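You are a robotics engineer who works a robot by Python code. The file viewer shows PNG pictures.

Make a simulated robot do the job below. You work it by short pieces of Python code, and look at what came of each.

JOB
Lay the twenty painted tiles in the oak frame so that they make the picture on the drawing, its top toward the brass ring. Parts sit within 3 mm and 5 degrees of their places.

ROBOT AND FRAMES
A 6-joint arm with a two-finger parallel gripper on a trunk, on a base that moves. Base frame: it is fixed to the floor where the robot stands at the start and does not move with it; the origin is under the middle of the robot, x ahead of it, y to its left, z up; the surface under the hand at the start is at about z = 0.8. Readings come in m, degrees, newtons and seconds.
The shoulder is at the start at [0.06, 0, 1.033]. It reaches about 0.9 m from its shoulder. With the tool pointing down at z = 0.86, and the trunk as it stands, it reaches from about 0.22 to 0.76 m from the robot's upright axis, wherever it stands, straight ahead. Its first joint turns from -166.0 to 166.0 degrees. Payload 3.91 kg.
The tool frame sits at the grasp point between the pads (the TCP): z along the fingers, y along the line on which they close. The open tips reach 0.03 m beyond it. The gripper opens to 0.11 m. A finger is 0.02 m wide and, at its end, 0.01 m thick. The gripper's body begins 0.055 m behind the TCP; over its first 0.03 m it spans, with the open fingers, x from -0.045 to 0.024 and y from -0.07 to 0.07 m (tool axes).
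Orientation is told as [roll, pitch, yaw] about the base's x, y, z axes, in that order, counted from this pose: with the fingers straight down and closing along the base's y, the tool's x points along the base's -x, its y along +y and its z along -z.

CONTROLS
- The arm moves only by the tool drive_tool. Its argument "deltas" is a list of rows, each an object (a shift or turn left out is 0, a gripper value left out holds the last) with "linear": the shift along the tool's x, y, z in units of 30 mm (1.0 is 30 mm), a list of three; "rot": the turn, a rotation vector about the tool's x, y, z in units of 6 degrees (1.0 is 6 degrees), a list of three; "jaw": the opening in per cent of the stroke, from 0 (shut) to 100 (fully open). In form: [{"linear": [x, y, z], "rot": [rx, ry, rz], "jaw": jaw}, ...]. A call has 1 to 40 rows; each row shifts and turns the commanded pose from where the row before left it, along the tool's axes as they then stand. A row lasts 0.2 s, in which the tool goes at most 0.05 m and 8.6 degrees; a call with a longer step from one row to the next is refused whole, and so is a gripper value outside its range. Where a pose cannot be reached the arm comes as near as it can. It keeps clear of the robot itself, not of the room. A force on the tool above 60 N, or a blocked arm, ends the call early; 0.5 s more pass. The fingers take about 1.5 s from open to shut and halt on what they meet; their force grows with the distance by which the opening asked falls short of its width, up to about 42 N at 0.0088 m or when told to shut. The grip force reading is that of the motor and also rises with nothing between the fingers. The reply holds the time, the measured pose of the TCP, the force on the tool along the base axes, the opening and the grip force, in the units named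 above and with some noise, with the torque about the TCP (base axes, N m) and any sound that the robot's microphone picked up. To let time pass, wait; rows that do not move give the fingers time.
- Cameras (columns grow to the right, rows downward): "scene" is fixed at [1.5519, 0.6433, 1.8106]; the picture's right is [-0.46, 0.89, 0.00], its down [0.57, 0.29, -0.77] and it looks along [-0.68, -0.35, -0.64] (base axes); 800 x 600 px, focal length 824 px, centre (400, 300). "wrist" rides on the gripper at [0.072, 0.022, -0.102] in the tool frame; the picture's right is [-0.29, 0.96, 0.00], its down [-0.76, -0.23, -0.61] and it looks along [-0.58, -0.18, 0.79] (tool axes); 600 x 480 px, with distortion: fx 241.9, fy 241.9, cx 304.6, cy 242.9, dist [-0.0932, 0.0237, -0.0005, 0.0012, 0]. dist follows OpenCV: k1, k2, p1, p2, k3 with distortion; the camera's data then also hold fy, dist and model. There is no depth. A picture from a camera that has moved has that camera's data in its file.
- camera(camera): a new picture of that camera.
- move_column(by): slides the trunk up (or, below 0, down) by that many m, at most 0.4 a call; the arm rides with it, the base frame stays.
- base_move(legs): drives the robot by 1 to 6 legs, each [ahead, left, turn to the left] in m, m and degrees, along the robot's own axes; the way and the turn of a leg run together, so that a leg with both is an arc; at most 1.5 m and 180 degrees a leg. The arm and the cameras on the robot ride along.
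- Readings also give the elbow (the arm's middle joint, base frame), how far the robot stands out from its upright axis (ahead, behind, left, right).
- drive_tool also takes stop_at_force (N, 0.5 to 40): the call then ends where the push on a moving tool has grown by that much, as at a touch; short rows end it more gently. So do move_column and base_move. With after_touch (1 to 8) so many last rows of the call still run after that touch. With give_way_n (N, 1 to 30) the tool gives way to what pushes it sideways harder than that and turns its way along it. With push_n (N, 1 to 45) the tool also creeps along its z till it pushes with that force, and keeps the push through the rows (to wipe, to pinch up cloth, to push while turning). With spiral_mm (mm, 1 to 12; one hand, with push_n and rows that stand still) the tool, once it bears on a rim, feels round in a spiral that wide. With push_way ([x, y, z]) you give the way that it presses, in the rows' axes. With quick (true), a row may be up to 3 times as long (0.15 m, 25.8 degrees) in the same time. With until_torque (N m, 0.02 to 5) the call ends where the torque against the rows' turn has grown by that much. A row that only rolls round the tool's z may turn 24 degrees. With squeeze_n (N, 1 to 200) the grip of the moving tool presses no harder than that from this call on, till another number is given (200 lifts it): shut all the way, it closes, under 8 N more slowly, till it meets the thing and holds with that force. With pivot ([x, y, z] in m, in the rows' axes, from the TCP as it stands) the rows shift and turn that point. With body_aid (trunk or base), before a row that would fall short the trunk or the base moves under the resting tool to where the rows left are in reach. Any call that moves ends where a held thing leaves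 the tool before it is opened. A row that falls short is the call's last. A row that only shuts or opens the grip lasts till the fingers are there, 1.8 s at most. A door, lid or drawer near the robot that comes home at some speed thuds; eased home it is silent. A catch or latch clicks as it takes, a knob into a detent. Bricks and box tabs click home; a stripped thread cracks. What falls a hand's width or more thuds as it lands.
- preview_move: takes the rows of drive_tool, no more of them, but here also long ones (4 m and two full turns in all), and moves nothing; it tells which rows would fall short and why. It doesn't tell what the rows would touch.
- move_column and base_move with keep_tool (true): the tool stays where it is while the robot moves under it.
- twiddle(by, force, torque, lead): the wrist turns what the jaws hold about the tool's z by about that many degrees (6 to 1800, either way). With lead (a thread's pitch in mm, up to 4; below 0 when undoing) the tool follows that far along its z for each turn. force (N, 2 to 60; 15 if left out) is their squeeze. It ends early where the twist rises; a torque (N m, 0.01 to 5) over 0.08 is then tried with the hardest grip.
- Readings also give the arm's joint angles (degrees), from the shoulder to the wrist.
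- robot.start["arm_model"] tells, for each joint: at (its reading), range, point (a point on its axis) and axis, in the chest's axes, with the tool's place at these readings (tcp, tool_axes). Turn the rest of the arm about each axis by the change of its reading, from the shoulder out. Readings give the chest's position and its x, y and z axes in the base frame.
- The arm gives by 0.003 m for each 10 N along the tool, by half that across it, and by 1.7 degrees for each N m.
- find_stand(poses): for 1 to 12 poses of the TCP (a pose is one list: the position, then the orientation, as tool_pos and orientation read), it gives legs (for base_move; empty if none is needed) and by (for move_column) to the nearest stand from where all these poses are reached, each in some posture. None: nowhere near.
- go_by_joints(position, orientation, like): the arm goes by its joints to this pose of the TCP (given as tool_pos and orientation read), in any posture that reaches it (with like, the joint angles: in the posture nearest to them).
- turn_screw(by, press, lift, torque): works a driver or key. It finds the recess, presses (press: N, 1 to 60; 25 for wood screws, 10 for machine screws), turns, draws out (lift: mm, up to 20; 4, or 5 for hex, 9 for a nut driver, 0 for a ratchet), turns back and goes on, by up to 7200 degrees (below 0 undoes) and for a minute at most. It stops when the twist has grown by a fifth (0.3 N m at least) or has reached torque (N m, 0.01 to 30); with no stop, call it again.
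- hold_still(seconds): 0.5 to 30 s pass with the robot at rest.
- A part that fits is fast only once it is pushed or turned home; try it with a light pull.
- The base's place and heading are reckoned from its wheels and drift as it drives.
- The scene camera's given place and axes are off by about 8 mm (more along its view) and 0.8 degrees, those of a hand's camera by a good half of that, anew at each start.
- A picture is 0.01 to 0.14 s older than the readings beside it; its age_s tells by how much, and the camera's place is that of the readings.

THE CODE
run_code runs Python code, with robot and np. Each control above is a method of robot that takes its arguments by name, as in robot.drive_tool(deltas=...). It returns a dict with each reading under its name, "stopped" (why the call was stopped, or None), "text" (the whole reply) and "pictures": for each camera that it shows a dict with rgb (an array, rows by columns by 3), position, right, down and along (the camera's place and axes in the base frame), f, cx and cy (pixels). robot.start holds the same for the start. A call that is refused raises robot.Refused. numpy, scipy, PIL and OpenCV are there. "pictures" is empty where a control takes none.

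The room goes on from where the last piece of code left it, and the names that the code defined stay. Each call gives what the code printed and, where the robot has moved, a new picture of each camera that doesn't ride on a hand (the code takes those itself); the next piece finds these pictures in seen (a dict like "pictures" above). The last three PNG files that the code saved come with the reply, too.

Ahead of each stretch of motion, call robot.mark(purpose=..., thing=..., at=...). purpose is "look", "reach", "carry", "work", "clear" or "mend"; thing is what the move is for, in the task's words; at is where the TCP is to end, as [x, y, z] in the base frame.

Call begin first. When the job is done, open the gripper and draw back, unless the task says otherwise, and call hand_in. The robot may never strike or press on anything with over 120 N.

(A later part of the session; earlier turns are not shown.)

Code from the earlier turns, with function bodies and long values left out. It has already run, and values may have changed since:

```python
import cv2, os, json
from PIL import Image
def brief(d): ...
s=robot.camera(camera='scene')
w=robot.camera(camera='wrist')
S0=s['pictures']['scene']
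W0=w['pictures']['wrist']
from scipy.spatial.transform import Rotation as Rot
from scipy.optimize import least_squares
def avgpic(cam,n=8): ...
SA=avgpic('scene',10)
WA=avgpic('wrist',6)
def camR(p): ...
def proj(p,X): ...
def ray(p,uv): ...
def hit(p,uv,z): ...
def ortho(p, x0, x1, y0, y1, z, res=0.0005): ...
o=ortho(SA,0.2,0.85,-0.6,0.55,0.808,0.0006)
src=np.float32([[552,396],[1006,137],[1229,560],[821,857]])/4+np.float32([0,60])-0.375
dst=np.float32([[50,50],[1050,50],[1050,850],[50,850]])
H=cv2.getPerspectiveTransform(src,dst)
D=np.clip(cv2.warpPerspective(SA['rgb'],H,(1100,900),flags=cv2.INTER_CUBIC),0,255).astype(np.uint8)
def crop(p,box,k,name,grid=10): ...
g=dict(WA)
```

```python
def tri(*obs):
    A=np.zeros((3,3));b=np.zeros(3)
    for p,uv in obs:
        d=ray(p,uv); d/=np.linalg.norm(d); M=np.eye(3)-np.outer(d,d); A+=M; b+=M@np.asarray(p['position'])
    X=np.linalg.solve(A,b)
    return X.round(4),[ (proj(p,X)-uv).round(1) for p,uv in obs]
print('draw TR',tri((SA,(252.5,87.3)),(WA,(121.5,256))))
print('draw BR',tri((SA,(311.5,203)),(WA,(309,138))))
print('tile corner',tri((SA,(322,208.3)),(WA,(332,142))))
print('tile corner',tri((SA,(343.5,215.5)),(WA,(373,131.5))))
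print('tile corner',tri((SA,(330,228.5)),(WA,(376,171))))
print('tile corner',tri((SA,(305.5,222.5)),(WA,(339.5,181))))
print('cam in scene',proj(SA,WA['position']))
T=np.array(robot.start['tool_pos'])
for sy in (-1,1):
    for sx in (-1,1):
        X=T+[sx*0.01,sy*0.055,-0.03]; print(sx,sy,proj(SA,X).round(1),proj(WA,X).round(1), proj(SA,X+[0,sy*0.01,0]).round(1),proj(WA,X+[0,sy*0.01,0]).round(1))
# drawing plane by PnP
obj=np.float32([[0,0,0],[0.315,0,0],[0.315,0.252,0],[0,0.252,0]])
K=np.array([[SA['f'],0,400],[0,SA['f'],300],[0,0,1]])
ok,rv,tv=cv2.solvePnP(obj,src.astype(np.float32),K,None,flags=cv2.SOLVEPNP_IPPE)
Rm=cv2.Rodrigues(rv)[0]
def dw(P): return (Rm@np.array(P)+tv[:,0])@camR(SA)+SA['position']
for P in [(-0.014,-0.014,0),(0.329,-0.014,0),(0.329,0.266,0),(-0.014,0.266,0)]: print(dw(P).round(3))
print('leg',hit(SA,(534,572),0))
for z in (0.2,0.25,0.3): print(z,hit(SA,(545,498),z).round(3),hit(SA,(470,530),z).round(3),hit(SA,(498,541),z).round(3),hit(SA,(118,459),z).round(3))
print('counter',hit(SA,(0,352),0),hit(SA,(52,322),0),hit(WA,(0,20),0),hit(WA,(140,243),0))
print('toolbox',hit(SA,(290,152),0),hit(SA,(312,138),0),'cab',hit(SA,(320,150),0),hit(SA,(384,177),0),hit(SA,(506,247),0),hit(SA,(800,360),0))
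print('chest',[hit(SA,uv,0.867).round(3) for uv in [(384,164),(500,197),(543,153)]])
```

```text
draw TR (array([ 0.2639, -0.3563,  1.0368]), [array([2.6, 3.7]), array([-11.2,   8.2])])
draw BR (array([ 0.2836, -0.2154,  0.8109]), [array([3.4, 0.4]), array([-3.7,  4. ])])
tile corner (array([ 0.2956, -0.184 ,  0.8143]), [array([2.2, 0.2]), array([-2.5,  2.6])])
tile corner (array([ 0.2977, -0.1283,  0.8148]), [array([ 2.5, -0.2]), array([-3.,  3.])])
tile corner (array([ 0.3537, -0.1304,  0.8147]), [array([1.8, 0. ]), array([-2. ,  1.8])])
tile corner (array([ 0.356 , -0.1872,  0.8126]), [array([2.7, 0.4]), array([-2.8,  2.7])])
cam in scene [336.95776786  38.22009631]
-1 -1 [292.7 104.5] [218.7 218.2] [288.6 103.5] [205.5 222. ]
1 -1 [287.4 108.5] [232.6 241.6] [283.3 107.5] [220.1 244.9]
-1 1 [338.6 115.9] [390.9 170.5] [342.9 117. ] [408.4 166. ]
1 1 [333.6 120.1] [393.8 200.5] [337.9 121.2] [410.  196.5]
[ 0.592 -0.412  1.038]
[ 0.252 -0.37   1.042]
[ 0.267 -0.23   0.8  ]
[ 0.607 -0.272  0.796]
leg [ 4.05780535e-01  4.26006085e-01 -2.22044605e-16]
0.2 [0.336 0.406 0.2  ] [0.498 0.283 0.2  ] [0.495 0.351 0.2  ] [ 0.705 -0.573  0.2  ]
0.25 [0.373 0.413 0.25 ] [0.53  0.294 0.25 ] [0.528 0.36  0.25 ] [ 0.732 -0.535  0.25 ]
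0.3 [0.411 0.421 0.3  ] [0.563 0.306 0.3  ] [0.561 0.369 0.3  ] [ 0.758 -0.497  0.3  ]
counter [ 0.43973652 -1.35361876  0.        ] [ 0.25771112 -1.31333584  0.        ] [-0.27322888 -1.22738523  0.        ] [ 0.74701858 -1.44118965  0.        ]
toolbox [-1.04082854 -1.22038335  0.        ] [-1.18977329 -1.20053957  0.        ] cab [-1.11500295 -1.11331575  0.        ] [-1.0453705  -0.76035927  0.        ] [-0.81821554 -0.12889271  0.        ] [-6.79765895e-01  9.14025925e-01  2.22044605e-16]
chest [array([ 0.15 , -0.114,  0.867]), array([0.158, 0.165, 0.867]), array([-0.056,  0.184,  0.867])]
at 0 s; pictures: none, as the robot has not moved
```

```python
import pickle, time
R0=np.diag([-1.,1,-1])
def Rtool(o): return Rot.from_euler('xyz',o,degrees=True).as_matrix()@R0
ST=dict(robot.start); LOG=[]; VIEWS=[]
def upd(r):
    global ST
    ST=r; LOG.append({k:v for k,v in r.items() if k not in('pictures','text')})
    if r['stopped']: print('STOPPED',r['stopped'])
    return r
def show(r=None):
    r=r or ST
    print('t',r['t'],'pos',r['tool_pos'],'ori',r['orientation'],'F',r['contact_force'],'w',r['width'],'gf',r['gripper_force'],'q',r['joint angles'])
def wrap(a): return (a+180)%360-180
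def cur_yaw():
    # yaw unwrapped by the last joint
    q=ST['joint angles']; est=ST['robot x, y, heading'][2]-q[0]-q[6]
    return est+wrap(ST['orientation'][2]-est)
def blend(pts,rad):
    pts=[np.array(p,float) for p in pts]; out=[pts[0]]
    for i in range(1,len(pts)-1):
        a,b,c=pts[i-1],pts[i],pts[i+1]; la=np.linalg.norm(b-a); lc=np.linalg.norm(c-b)
        if la<1e-6 or lc<1e-6: continue
        r=rad[i-1] if hasattr(rad,'__len__') else rad
        ra=min(r,la*(0.5 if i>1 else 0.85)); rc=min(r,lc*(0.5 if i<len(pts)-2 else 0.85))
        p0=b+(a-b)/la*ra; p2=b+(c-b)/lc*rc
        out+= [out[-1]+(p0-out[-1])*t for t in np.linspace(0,1,30)[1:]]
        out+=[(1-t)**2*p0+2*t*(1-t)*b+t*t*p2 for t in np.linspace(0,1,30)[1:]]
    out+= [out[-1]+(pts[-1]-out[-1])*t for t in np.linspace(0,1,40)[1:]]
    return np.array(out)
def plan(way,yaw1,jaw=None,rad=0.06,turn=(0,1),v=0.044,w=8.0,acc=0.3,jawspan=(0,1),tilt=(0,0),start=None,v0=0.0):
    """smooth path through way points; returns poses per row"""
    if start is None: p0=np.array(ST['tool_pos']); y0=cur_yaw(); rp0=np.array(ST['orientation'][:2]); j0=ST['width']/0.11*100
    else: p0,y0,rp0,j0=start
    P=blend([p0]+list(way),rad); s=np.r_[0,np.cumsum(np.linalg.norm(np.diff(P,axis=0),axis=1))]
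    L=max(s[-1],1e-6); u=np.linspace(0,1,400); P=np.stack([np.interp(u*L,s,P[:,k]) for k in range(3)],1)
    a=np.clip((u-turn[0])/(turn[1]-turn[0]),0,1); Y=y0+(yaw1-y0)*a
    RP=rp0+(np.array(tilt)-rp0)*a[:,None]
    m=np.r_[0,np.cumsum(np.maximum(np.linalg.norm(np.diff(P,axis=0),axis=1)/v,np.abs(np.diff(Y))/w))]; M=m[-1]
    n=1
    while True:
        k=np.arange(n); sp=np.minimum(1,np.minimum(v0+(k+0.7)*acc,(n-k-0.3)*acc))
        if sp.sum()>=M: break
        n+=1
    mm=np.cumsum(sp)/sp.sum()*M; uu=np.interp(mm,m,u)
    out=[]
    for x in uu:
        p=np.array([np.interp(x,u,P[:,k]) for k in range(3)]); o=[np.interp(x,u,RP[:,0]),np.interp(x,u,RP[:,1]),np.interp(x,u,Y)]
        j=None if jaw is None or x<jawspan[0] else jaw
        out.append((p,o,j))
    return out
def torows(poses,p=None,o=None):
    p=np.array(ST['tool_pos']) if p is None else p; R=Rtool(ST['orientation'] if o is None else o); rows=[]
    for q,o,j in poses:
        R1=Rtool(o); row={'linear':(R.T@(q-p)/0.03).tolist(),'rot':(Rot.from_matrix(R.T@R1).as_rotvec(degrees=True)/6).tolist()}
        if j is not None: row['jaw']=float(j)
        rows.append(row); p=q; R=R1
    return rows
def run(poses,**kw):
    rows=torows(poses)
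    while rows:
        r=upd(robot.drive_tool(deltas=rows[:40],**kw)); rows=rows[40:]
        if r['stopped']: break
    return r
def look(tag,n=3,scene=False):
    p=avgpic('wrist',n); p['tag']=tag; p['tool_pos']=np.array(ST['tool_pos']); p['ori']=np.array(ST['orientation']); p['width']=ST['width']; p['base']=list(ST['robot x, y, heading']); p['q']=list(ST['joint angles'])
    if scene: p['scene']=avgpic('scene',4)
    VIEWS.append(p); return p
WA.update(tag='start',tool_pos=np.array(ST['tool_pos']),ori=np.array(ST['orientation']),width=ST['width'],base=list(ST['robot x, y, heading']),q=list(ST['joint angles']),scene=SA); VIEWS.append(WA)
tgt=[0.326,-0.158,0.905]
ps=plan([[0.31,-0.16,0.99],tgt],91,jaw=72)
print(len(ps),robot.preview_move(deltas=torows(ps))['text'])
robot.mark(purpose='reach',thing='tile with the tree top and sun',at=tgt)
run(ps); show()
v=look('T_hover',scene=True)
crop(v,(0,0,600,340),3,'w.png',20)
crop(v['scene'],(220,0,520,300),4,'s.png',20)
print({k:v[k] for k in ('position','right','down','along')})
```

```text
15 every row is in reach
t 3.4 pos [0.3258, -0.1577, 0.9048] ori [0.3, 0.0, 91.1] F [-0.2, -0.3, -0.8] w 0.0791 gf 0.1 q [30.6, 22.1, 0.0, 116.3, -0.2, 41.8, -121.4]
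{'position': array([ 0.3049, -0.2297,  1.0075]), 'right': array([-0.9619,  0.2734,  0.0046]), 'down': array([0.2201, 0.7644, 0.6061]), 'along': array([ 0.1622,  0.5839, -0.7954])}
at 3 s; pictures: scene, w.png, s.png
```

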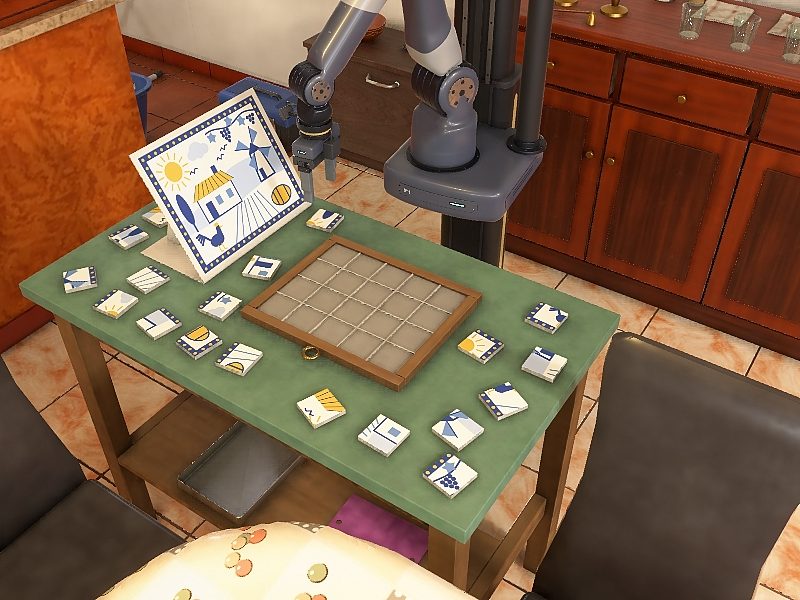

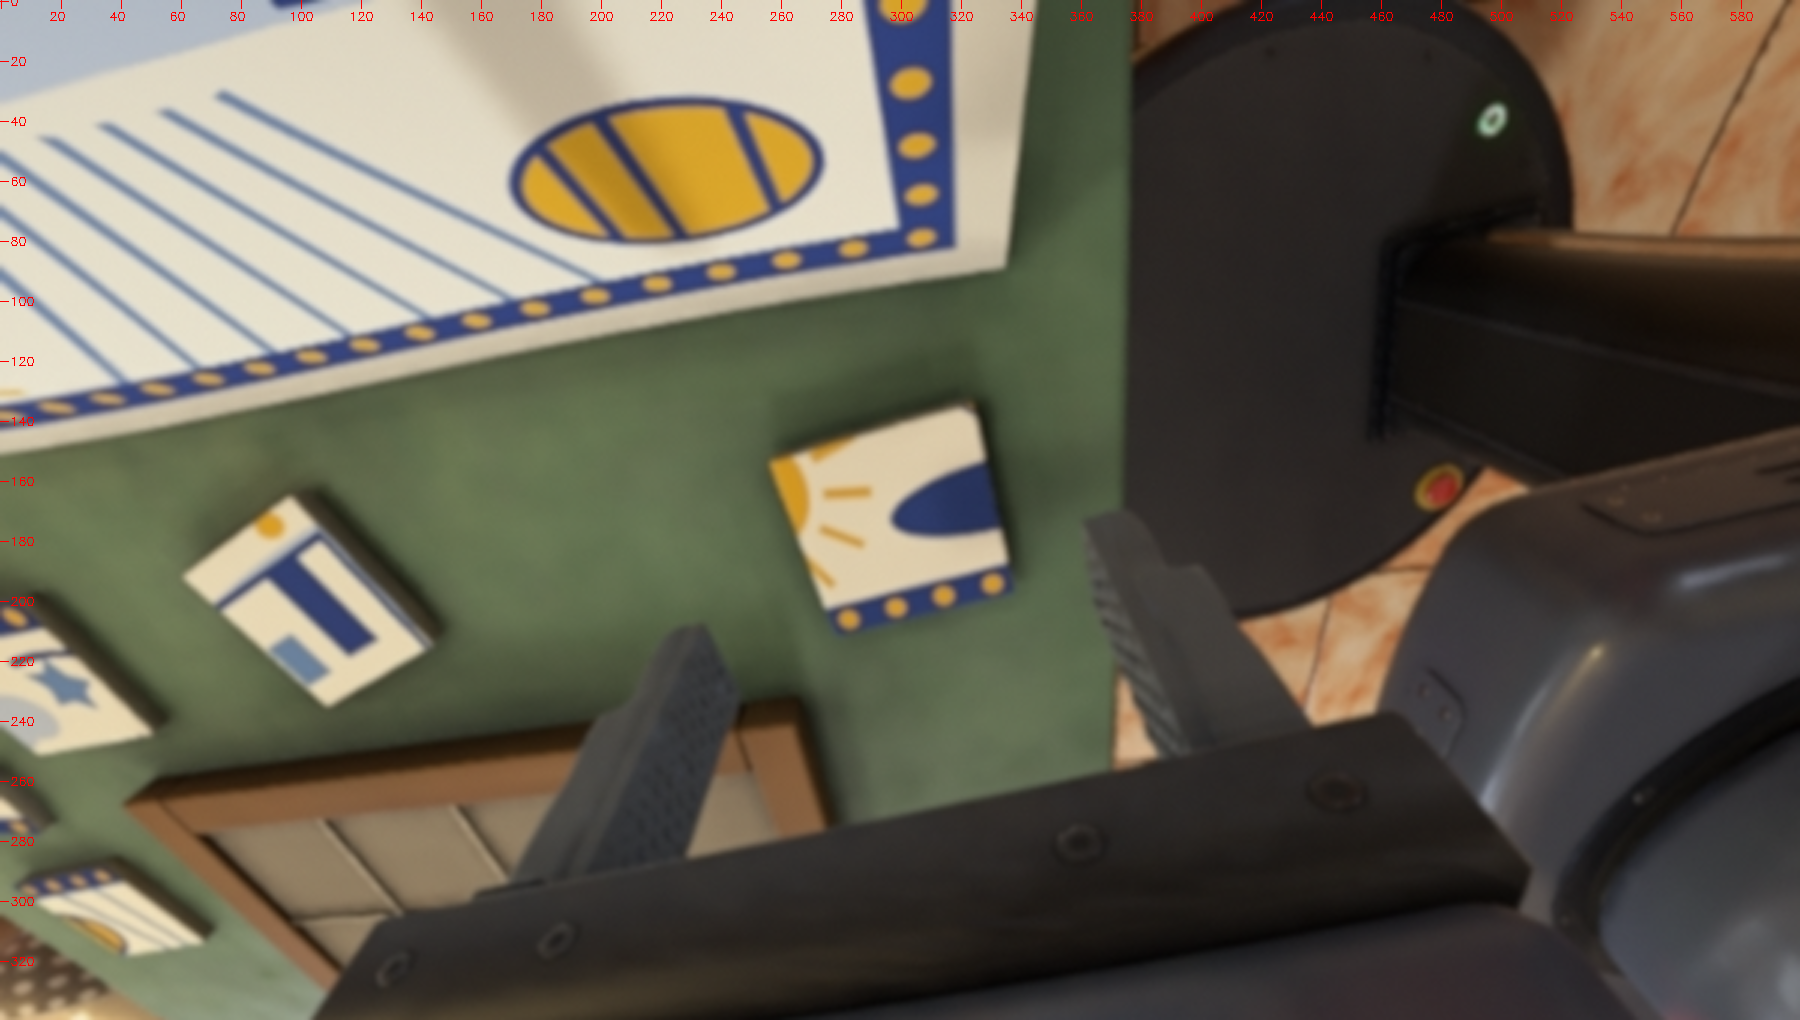

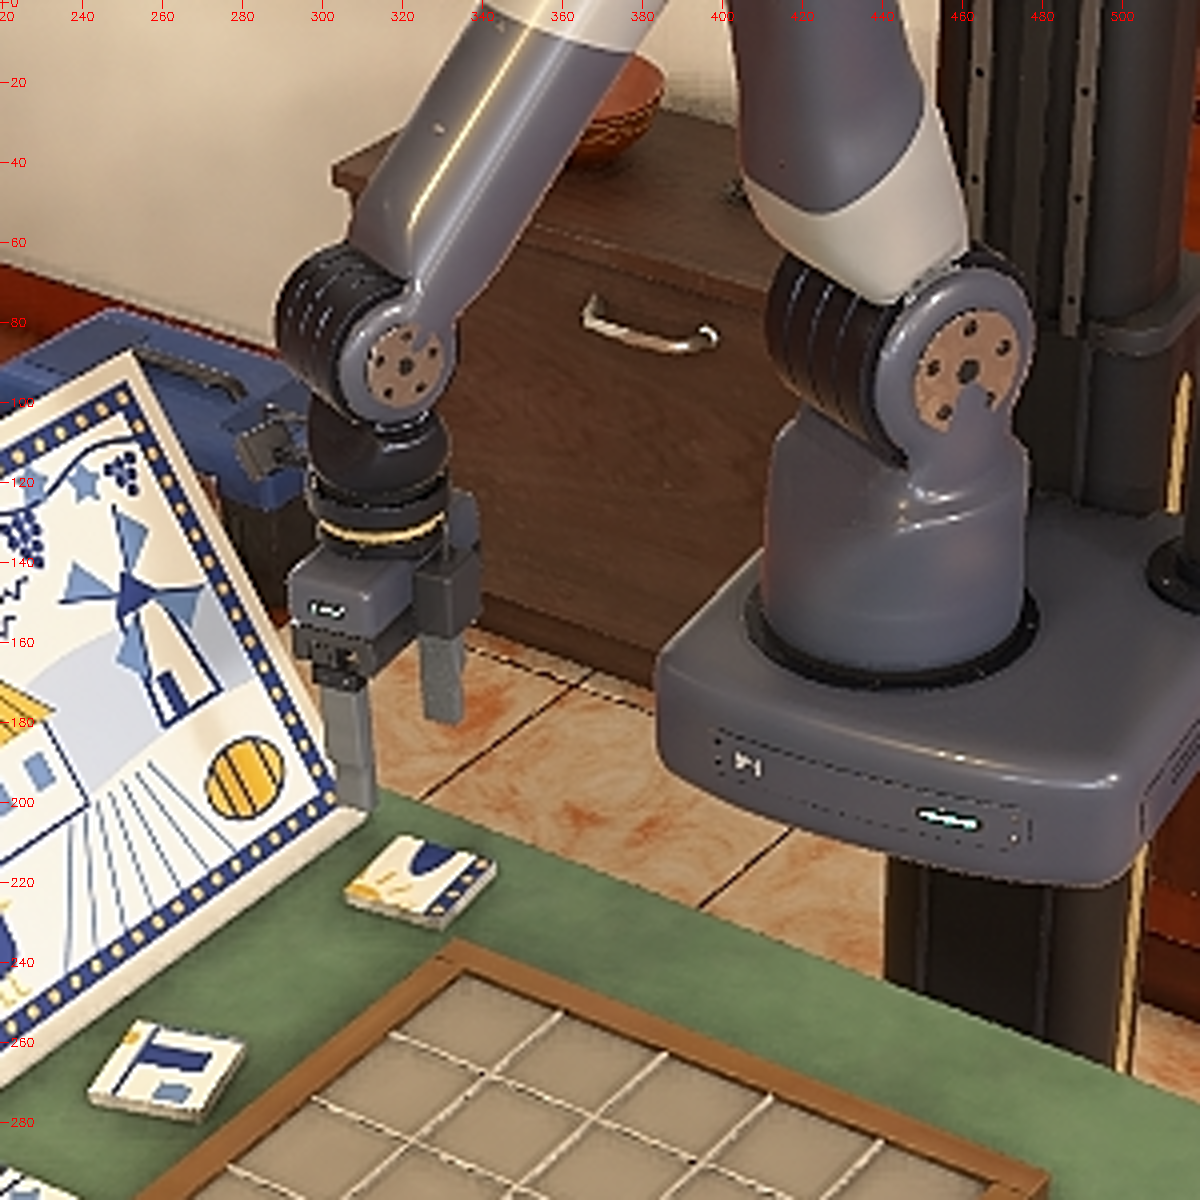

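```python
from scipy import ndimage as ndi
def lin(p): return (np.clip(p['rgb'],0,255)/255.)**2.2
def dots(p,thr=0.0,amin=2,amax=400):
    im=p['rgb'].astype(np.float32)
    y=(im[...,0]-im[...,2])/(im[...,0]+im[...,2]+20)
    lab,n=ndi.label(y>thr); out=[]
    for i,sl in enumerate(ndi.find_objects(lab)):
        m=lab[sl]==i+1
        if amin<=m.sum()<=amax:
            w=(y[sl]-thr)*m; vv,uu=np.mgrid[sl]
            out.append(((w*uu).sum()/w.sum(),(w*vv).sum()/w.sum(),m.sum()))
    return np.array(out)
for i,(p,box,k) in enumerate([(WA,(120,120,400,290),6),(v,(0,0,400,320),4),(SA,(120,80,360,300),7)]):
    d=dots(p,0.0); im=crop(p,box,k,'tmp.png',20)
    for j,(u,vv,a) in enumerate(d):
        c=(int((u-box[0]+0.5)*k),int((vv-box[1]+0.5)*k)); cv2.drawMarker(im,c,(255,0,0),0,8); cv2.putText(im,str(j),(c[0]+8,c[1]-8),0,0.45,(255,0,255),1)
    Image.fromarray(im).save(f'd{i}.png')
os.remove('tmp.png')
```

```text
at 3 s; pictures: d0.png, d1.png, d2.png
```

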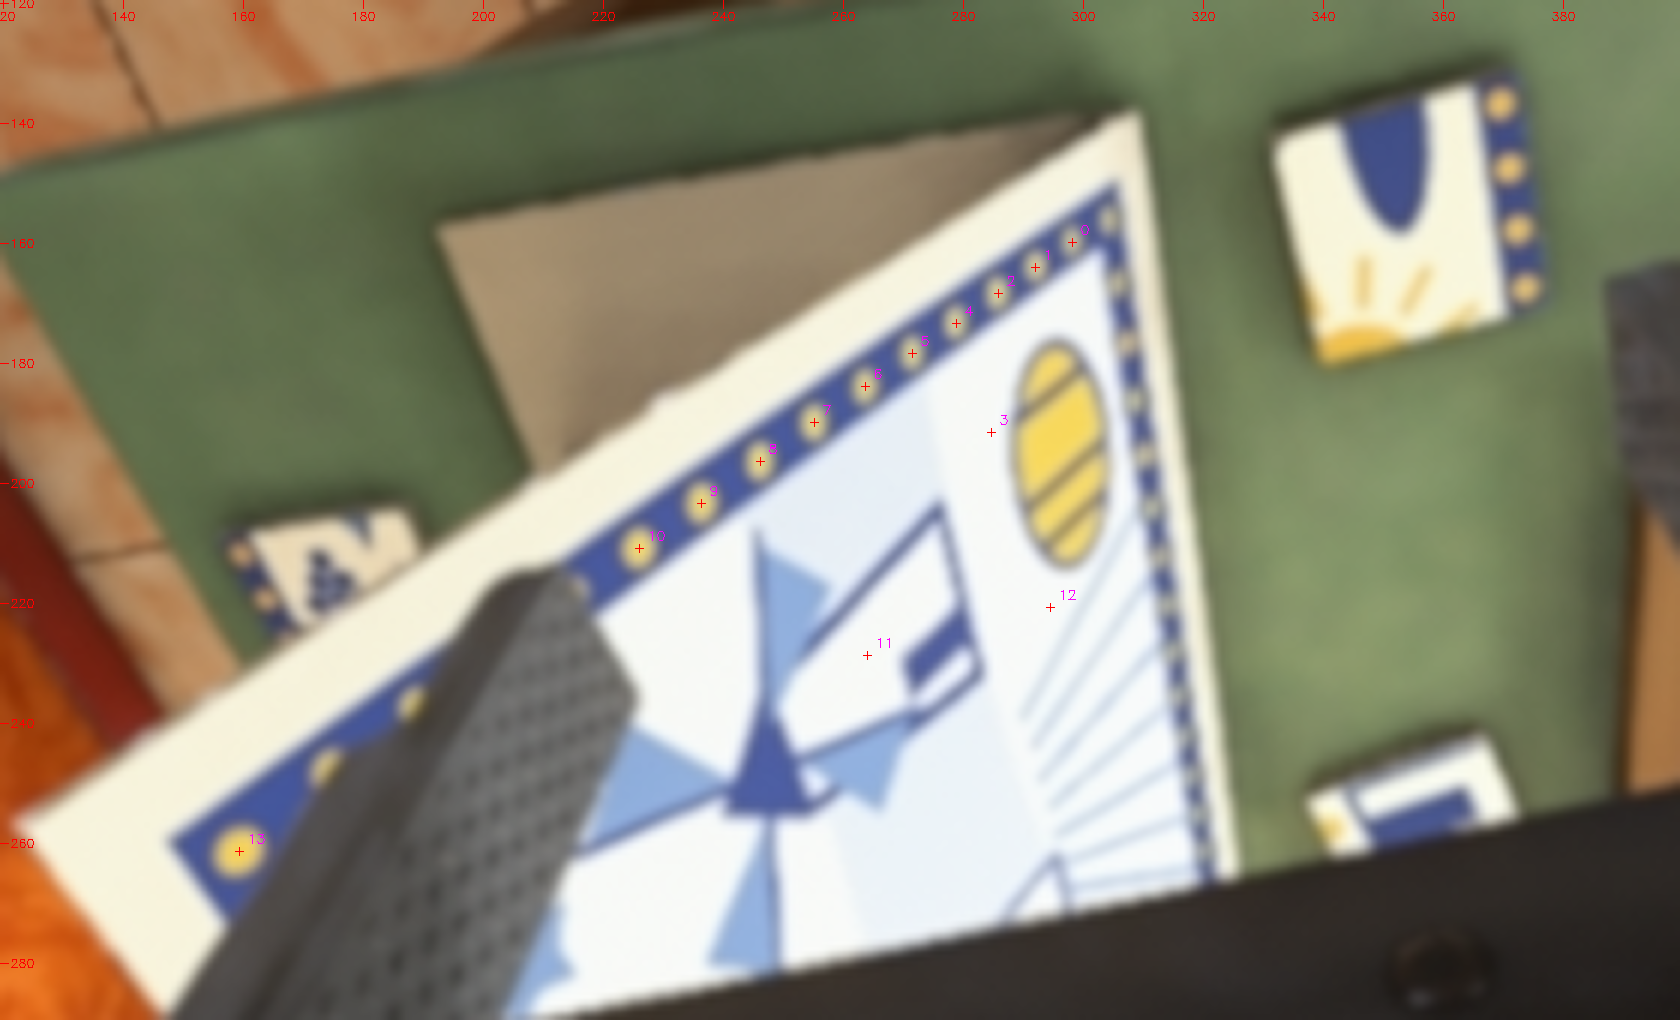

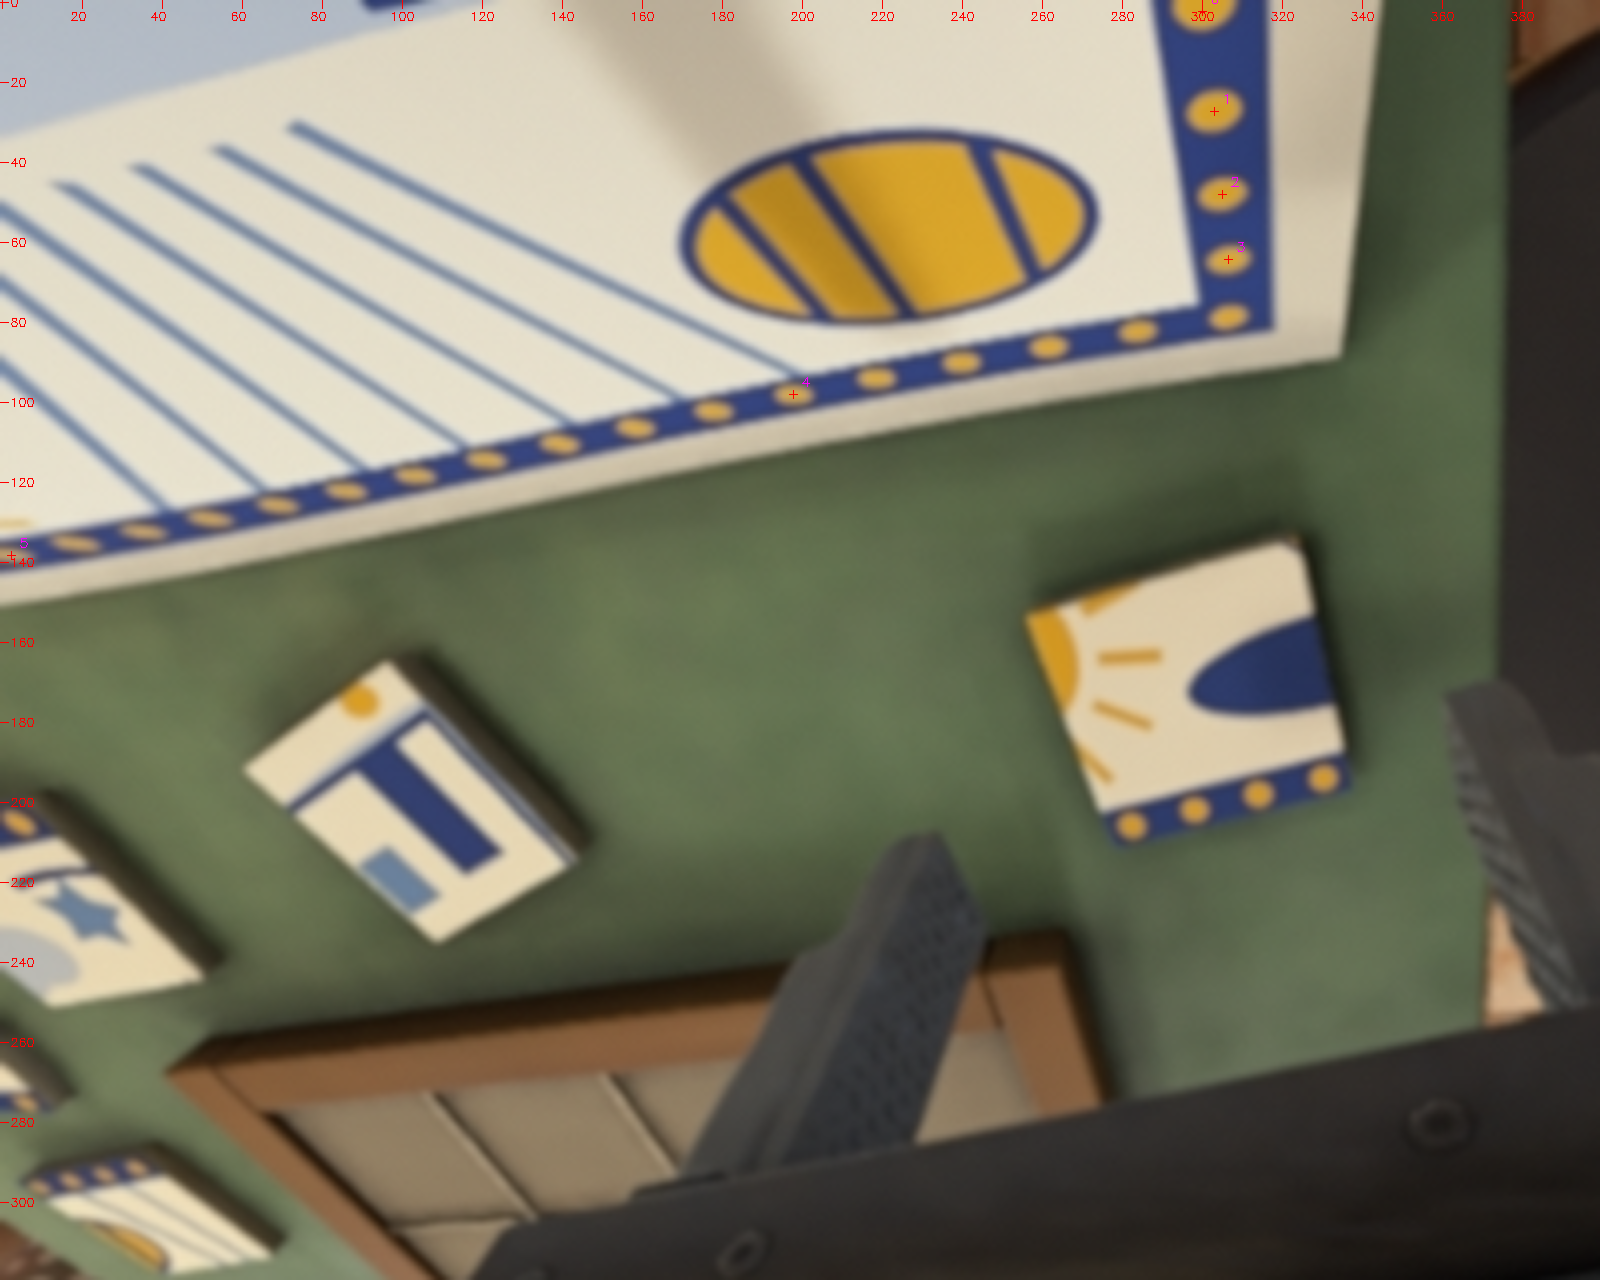

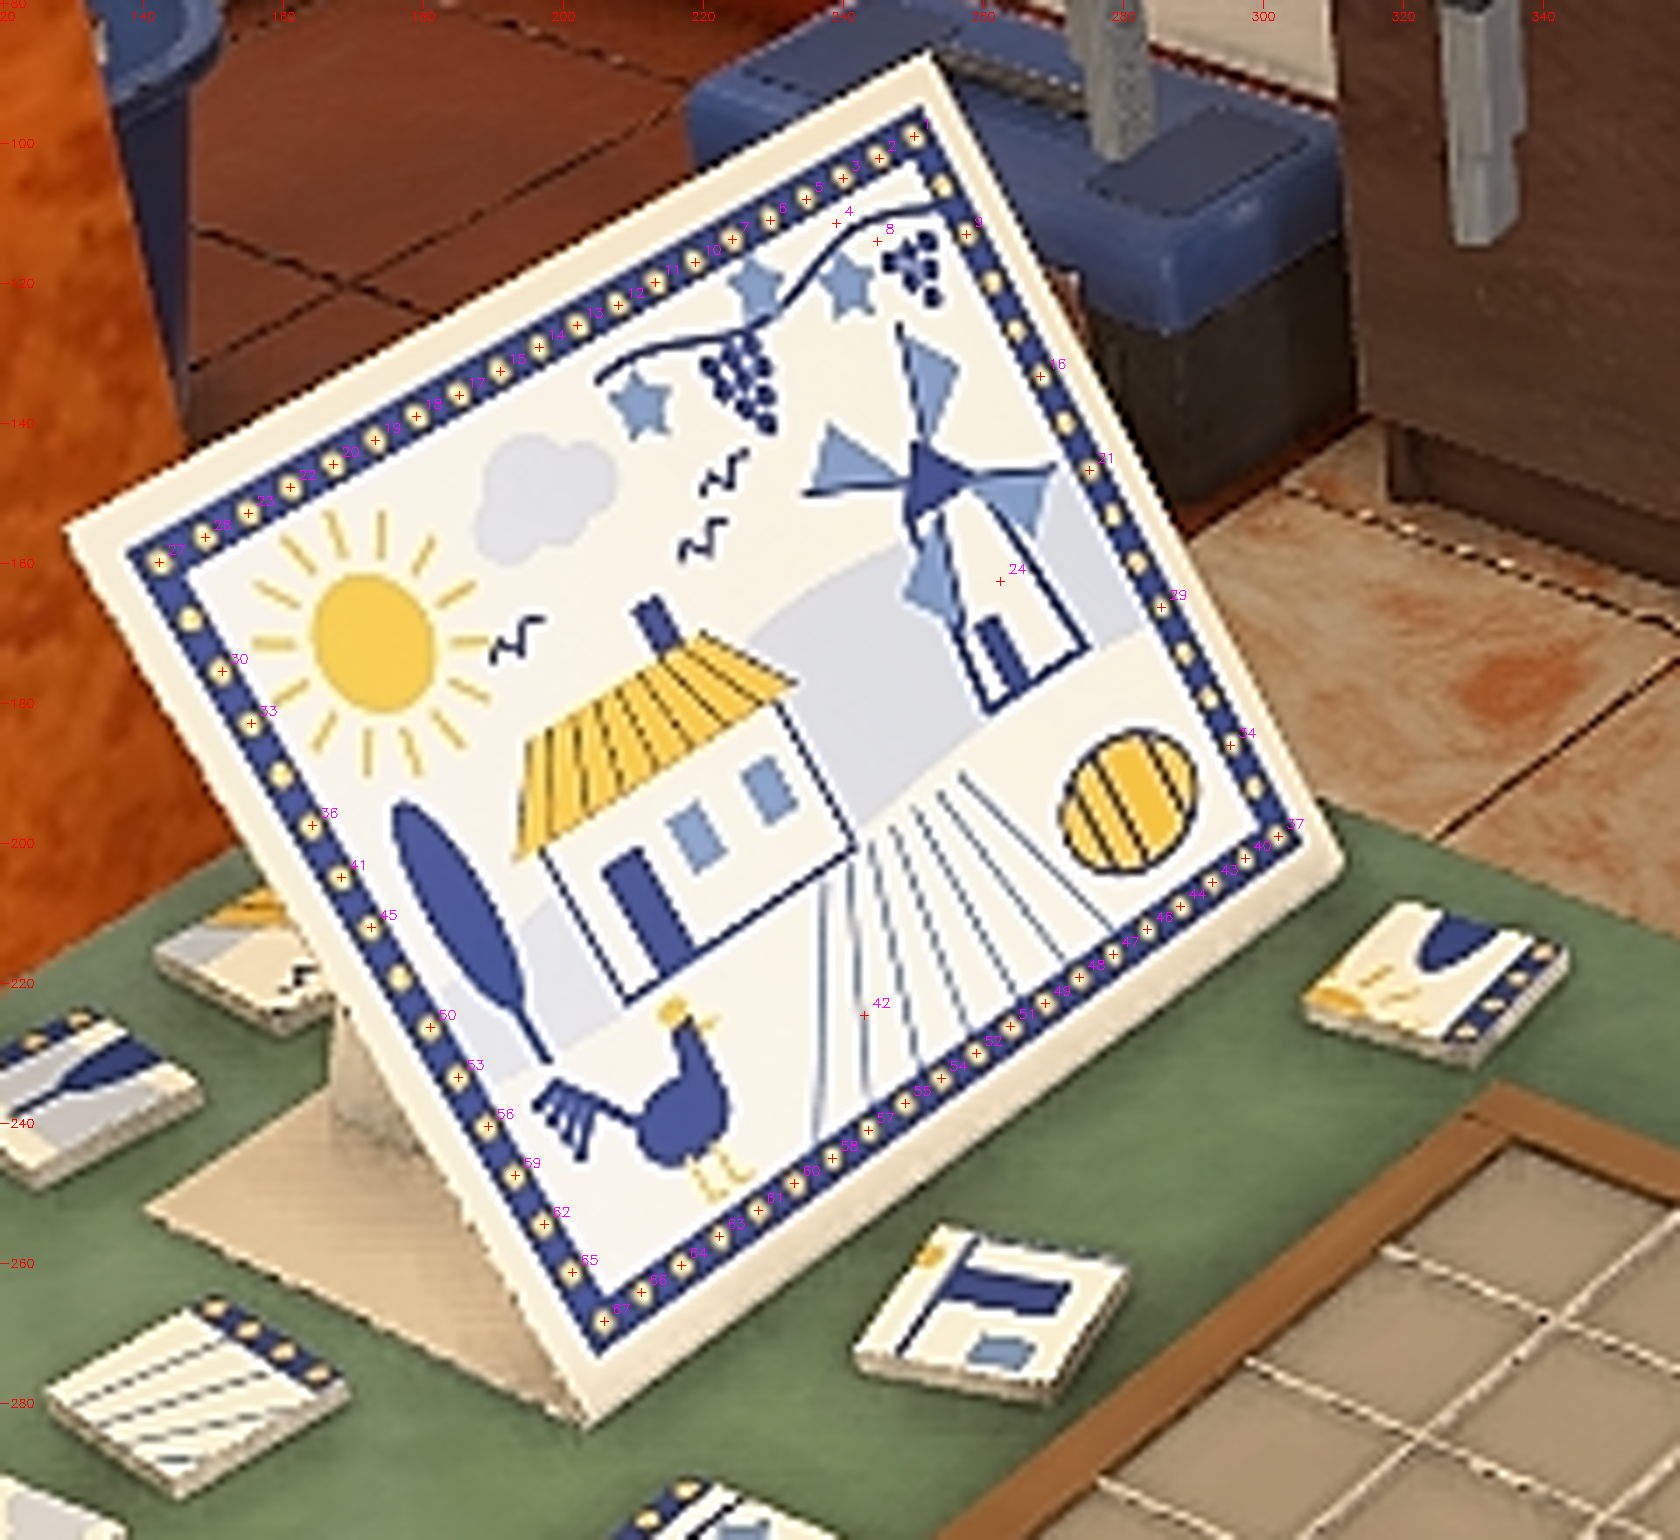

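```python
def refdot(p,uv,r):
    im=p['rgb'].astype(np.float32); y=(im[...,0]-0.8*im[...,2]) if r>2.5 else im[...,0]-0.5*im[...,2]
    y=cv2.GaussianBlur(y,(0,0),max(r*0.55,0.8)); u,vv=uv
    gx,gy=np.meshgrid(np.linspace(-1.5,1.5,61),np.linspace(-1.5,1.5,61))
    val=ndi.map_coordinates(y,[vv+gy,u+gx],order=3); k=np.unravel_index(val.argmax(),val.shape)
    return np.array([u+gx[k],vv+gy[k]])
CAMP0=None
def mount_nominal(p):
    R=Rtool(p['ori']); return R.T@(np.array(p['position'])-p['tool_pos']), camR(p)@R
print(mount_nominal(WA),mount_nominal(v))
def orthon(M):
    U,_,Vt=np.linalg.svd(M); return U@Vt
def corr(p,P):
    q=dict(p); Rc=orthon(camR(p))
    e=P['wc'] if 'dist' in p else P['sc']
    q['position']=np.array(p['position'])+Rc.T@e[:3]
    Rn=Rot.from_rotvec(np.radians(e[3:6])).as_matrix()@Rc
    q['right'],q['down'],q['along']=Rn
    if 'dist' not in p: q['cx']=p['cx']-0.5; q['cy']=p['cy']-0.5
    return q
def rot2(a): a=np.radians(a); return np.array([[np.cos(a),-np.sin(a)],[np.sin(a),np.cos(a)]])
def drawpt(P,i,j):
    # i 0..19 left to right, j 0..15 top to bottom
    s,ins=P['dp']; x=(i+0.5)*s; y=(j+0.5)*s
    if j in(0,15) and i not in (0,19): y=ins if j==0 else 16*s-ins
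    elif i in(0,19) and j not in (0,15): x=ins if i==0 else 20*s-ins
    else: x=(x+ins)/2 if i==0 else (x+20*s-ins)/2; y=(y+ins)/2 if j==0 else (y+16*s-ins)/2
    return Rot.from_rotvec(P['dr'][3:]).apply([x,y,0])+P['dr'][:3]
def tilept(P,name,a,b,dz=0):
    x,y,yaw=P[name]; q=rot2(yaw)@np.array([a,b])*P['ts'][0]/2
    return np.array([x+q[0],y+q[1],P['zt'][0]+dz])
def framept(P,r,c,z,da=0,db=0):
    x,y,yaw=P['fr']; q=rot2(yaw)@(np.array([2-r,2.5-c])*P['pitch'][0]+[da,db])
    return np.array([x+q[0],y+q[1],z])
def solve(P,obs,pri,free=None,extra=None,verbose=True):
    keys=free or list(P); sizes=[len(P[k]) for k in keys]
    def unpack(x):
        Q=dict(P); i=0
        for k,n in zip(keys,sizes): Q[k]=x[i:i+n]; i+=n
        return Q
    def res(x):
        Q=unpack(x); cache={}; out=[]
        for p,fn,uv,sg in obs:
            if id(p) not in cache: cache[id(p)]=corr(p,Q)
            out.append(((proj(cache[id(p)],fn(Q))-uv)/sg).ravel())
        for k,(m,sg) in pri.items(): out.append((Q[k]-m)/sg)
        if extra: out.append(extra(Q))
        return np.concatenate(out)
    x0=np.concatenate([np.array(P[k],float) for k in keys])
    r=least_squares(res,x0,loss='soft_l1',f_scale=2,x_scale='jac')
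    Q=unpack(r.x); sd=unpack(np.sqrt(np.diag(np.linalg.pinv(r.jac.T@r.jac))))
    if verbose:
        print('rms',np.sqrt(np.mean(r.fun**2)))
        for k in keys: print(k,np.round(Q[k],4),'+-',np.round(sd[k],4))
    return Q
np.set_printoptions(suppress=True,linewidth=160)
Rd=camR(SA).T@Rm
P=dict(sc=np.zeros(6),wc=np.zeros(6),dr=np.r_[dw((0,0,0)),Rot.from_matrix(orthon(Rd)).as_rotvec()],dp=np.array([0.01575,0.007]),
       T=np.array([0.326,-0.158,1.]),S=np.array([0.523,-0.19,12.]),ts=np.array([0.058]),zt=np.array([0.81]),fr=np.array([0.525,0.045,-6.4]),pitch=np.array([0.063]),zr=np.array([0.815]),zrim=np.array([0.82]),fw=np.array([0.009]))
obs=[]
Hi=np.linalg.inv(H)
for i in range(20):
    for j in range(16):
        if i in(0,19) or j in(0,15):
            q=Hi@[75+50*i-(2 if i==0 else -2 if i==19 else 0),75+50*j-(2 if j==0 else -2 if j==15 else 0),1]
            obs.append((SA,lambda P,i=i,j=j:drawpt(P,i,j),refdot(SA,q[:2]/q[2],1.5),0.25))
d0=dots(WA); 
for k,j in zip([0,1,2,4,5,6,7,8,9,10,13],[14,13,12,11,10,9,8,7,6,5,0]): obs.append((WA,lambda P,j=j:drawpt(P,19,j),d0[k,:2],0.25))
d1=dots(v)
for k,j in zip([1,2,3],[12,13,14]): obs.append((v,lambda P,j=j:drawpt(P,19,j),d1[k,:2],0.25))
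for i,uv in zip(range(19,3,-1),[(1229,317),(1138,331),(1049,347),(961,362),(876,378),(793,395),(713,411),(636,427),(560,444),(487,460),(415,475),(346,491),(278,505),(210,518),(143,531),(77,543)]):
    obs.append((v,lambda P,i=i:drawpt(P,i,15),refdot(v,np.array(uv)/4-0.5,3),0.3))
def px(uv,k,o=(0,0)): return np.array(uv)/k-0.5+o
# tile T: a = up, b = left
P['Td']=np.array([0.26,0.79])
for n,(a,b,c) in enumerate(zip([(1132,826),(1195,810),(1259,794),(1324,778)],[(1525,289),(1517,230),(1509,167),(1500,103)],[(1465,1031),(1492,1004),(1519,977),(1545,952)])):
    fn=lambda P,n=n:tilept(P,'T',(3-2*n)*P['Td'][0],P['Td'][1])
    obs+=[(v,fn,refdot(v,px(a,4),3),0.2),(WA,fn,refdot(WA,px(b,6,(120,120)),2.6),0.2),(SA,fn,refdot(SA,px(c,7,(120,80)),1.5),0.3)]
for (a,b),u1,u2,u3 in [((1,-1),(1025,615),(1320,368),(1302,997)),((-1,-1),(1303,538),(1271,142),(1403,900)),((-1,1),(1352,789),(1517,70),(1568,950)),((1,1),(1115,848),(1547,305),(1472,1046))]:
    fn=lambda P,a=a,b=b:tilept(P,'T',a,b)
    obs+=[(v,fn,px(u1,4),0.6),(WA,fn,px(u2,6,(120,120)),0.6),(SA,fn,px(u3,7,(120,80)),0.6)]
for (a,b),u1,u2,u3 in [((1,-1),(243,769),None,(855,1352)),((-1,-1),(388,659),(1305,797),(943,1225)),((-1,1),(579,860),(1487,735),(1129,1265)),((1,1),(437,943),None,(1046,1385))]:
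    fn=lambda P,a=a,b=b:tilept(P,'S',a,b)
    obs+=[(v,fn,px(u1,4),0.6),(SA,fn,px(u3,7,(120,80)),0.6)]
    if u2: obs.append((WA,fn,px(u2,6,(120,120)),0.6))
# grid nodes in the scene picture (from b.png: x4, origin 220,200)
for (r,c),uv in {(3,4):(487,272),(2,4):(409,339),(1,4):(328,410),(3,3):(595,316),(2,3):(519,386),(1,3):(438,460),(3,2):(704,363),(2,2):(627,435),(1,2):(551,510),(3,1):(817,409),(2,1):(743,483),(1,1):(667,562)}.items():
    obs.append((SA,lambda P,r=r,c=c:framept(P,r,c,P['zr'][0]),px(uv,4,(220,200)),0.6))
for (r,c),uv in {(3,3):(1129,640),(3,2):(1235,625),(3,1):(1348,610),(2,2):(1209,722),(2,1):(1307,706)}.items(): pass
obs.append((v,lambda P:framept(P,1,4,P['zr'][0]),px((540,1217),4),1.0))
def fing(p,sx,sy,out=0):
    return lambda P: p['tool_pos']+Rtool(p['ori'])@[sx*P['fw'][0],sy*(p['width']/2+out),0.03]
obs+=[(v,fing(v,1,-1),px((935,833),4),1.2),(v,fing(v,-1,-1),px((987,922),4),1.2),(v,fing(v,1,1),px((1446,696),4),1.2),
      (WA,fing(WA,1,-1),px((565,567),6,(120,120)),1.2),(WA,fing(WA,-1,-1),px((640,697),6,(120,120)),1.2),(WA,fing(WA,1,1),px((1603,277),6,(120,120)),1.2)]
pri=dict(sc=(0,np.array([.008,.008,.012,.8,.8,.8])),wc=(0,np.array([.004,.004,.005,.5,.5,.5])),zr=(0.815,0.01),zrim=(0.82,0.01),fw=(0.009,0.002),dp=(np.array([0.01575,0.007]),0.002))
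P=solve(P,obs,pri)
for p,fn,uv,sg in obs:
    e=proj(corr(p,P),fn(P))-uv
    if np.abs(e).max()>2.5*sg: print(p.get('tag','scene'),uv.round(1),e.round(2))
for p,fn,uv,sg in obs[-6:]: print((proj(corr(p,P),fn(P))-uv).round(1))
```

```text
(array([ 0.072 ,  0.0222, -0.103 ]), array([[-2.900e-01,  9.571e-01, -2.000e-04],
       [-7.594e-01, -2.301e-01, -6.085e-01],
       [-5.824e-01, -1.763e-01,  7.936e-01]])) (array([ 0.0715855 ,  0.02281579, -0.10258194]), array([[-2.91815636e-01,  9.56485127e-01,  4.08127125e-04],
       [-7.60033773e-01, -2.31557228e-01, -6.07320750e-01],
       [-5.80678569e-01, -1.77541804e-01,  7.94481288e-01]]))
rms 1.2977630313690238
sc [ 0.0038  0.0115  0.0095  0.0133 -0.1662 -0.5267] +- [0.0057 0.0037 0.0046 0.1067 0.173  0.1956]
wc [ 0.0021  0.0032  0.0002 -0.0988 -0.4312  0.6827] +- [0.0005 0.0006 0.0007 0.1254 0.1585 0.1792]
dr [ 0.5865 -0.3776  1.0262 -0.1729 -2.659   1.5361] +- [0.0012 0.0012 0.001  0.005  0.0033 0.0035]
dp [0.0154 0.0067] +- [0.     0.0001]
T [ 0.329  -0.1491  0.1584] +- [0.0002 0.0004 0.3006]
S [ 0.5251 -0.1768 10.5225] +- [0.0008 0.001  0.4454]
ts [0.0586] +- [0.0003]
zt [0.8045] +- [0.0011]
fr [ 0.5406  0.0586 -6.5659] +- [0.0015 0.0014 0.367 ]
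pitch [0.0627] +- [0.0003]
zr [0.8107] +- [0.0016]
zrim [0.82] +- [0.01]
fw [0.0095] +- [0.0004]
Td [0.2653 0.8337] +- [0.0017 0.0094]
scene [297.8 183.7] [-2.31  1.95]
scene [301.2 190.1] [-2.39  1.89]
scene [304.7 196.7] [-2.66  1.88]
[ 1.4 -0.1]
[0.6 1.3]
[-1.9  0.7]
[ 0.5 -0.8]
[1.2 0.2]
[-0.2  1.5]
at 3 s; pictures: none, as the robot has not moved
```

```python
tgt=np.array([0.329,-0.1491,0.833])
robot.mark(purpose='reach',thing='tile with the tree top and sun',at=[0.329,-0.1491,0.829])
run(plan([[0.329,-0.1491,0.87],tgt],90.2,rad=0.03,v=0.025)); show()
r=upd(robot.drive_tool(deltas=[{'linear':[0,0,0.0008/0.03]}]*20,stop_at_force=2.5)); show(); print(r['text'])
v2=look('T_touch',scene=True); print(mount_nominal(v2)[0])
crop(v2,(0,0,600,340),3,'w.png',20)
crop(v2['scene'],(270,150,380,260),10,'s.png',10)
```

```text
t 5.1 pos [0.3278, -0.1497, 0.8346] ori [0.0, -0.2, 90.3] F [0.1, -0.4, -0.4] w 0.0791 gf 0.0 q [29.2, 34.2, 0.0, 118.5, 0.6, 27.4, -120.1]
STOPPED stopped in row 7: the force on the tool changed by as much as was asked; the commanded pose now lies on the row's line, as far along as the tool got
t 7.0 pos [0.3291, -0.1484, 0.8292] ori [0.0, -0.2, 90.3] F [0.6, 0.4, 0.6] w 0.079 gf 0.1 q [29.2, 34.9, 0.0, 118.4, 0.6, 26.8, -120.0]
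t: 7.0
tool_pos: [0.3291, -0.1484, 0.8292]
orientation: [0.0, -0.2, 90.3]
contact_force: [0.6, 0.4, 0.6]
moment: [-0.01, 0.01, -0.02]
width: 0.079
gripper_force: 0.1
joint angles: [29.2, 34.9, 0.0, 118.4, 0.6, 26.8, -120.0]
elbow: [0.2204, -0.0892, 1.3472]
joints allow a turn about the tool's z of: [290.0, -50.0]
trunk travel left (down, up): [-0.473, 0.117]
robot x, y, heading: [-0.0045, -0.0008, -0.0]
stands out: [0.388, 0.296, 0.296, 0.296]
chest position: [0.0004, 0.0003, 1.0324]
chest axes: [[1.0, 0.0, -0.0005], [0.0, 1.0, -0.0001], [0.0005, 0.0001, 1.0]]
stopped in row 7: the force on the tool changed by as much as was asked; the commanded pose now lies on the row's line, as far along as the tool got
[ 0.07393916  0.01998929 -0.10245872]
at 7 s; pictures: scene, w.png, s.png
```

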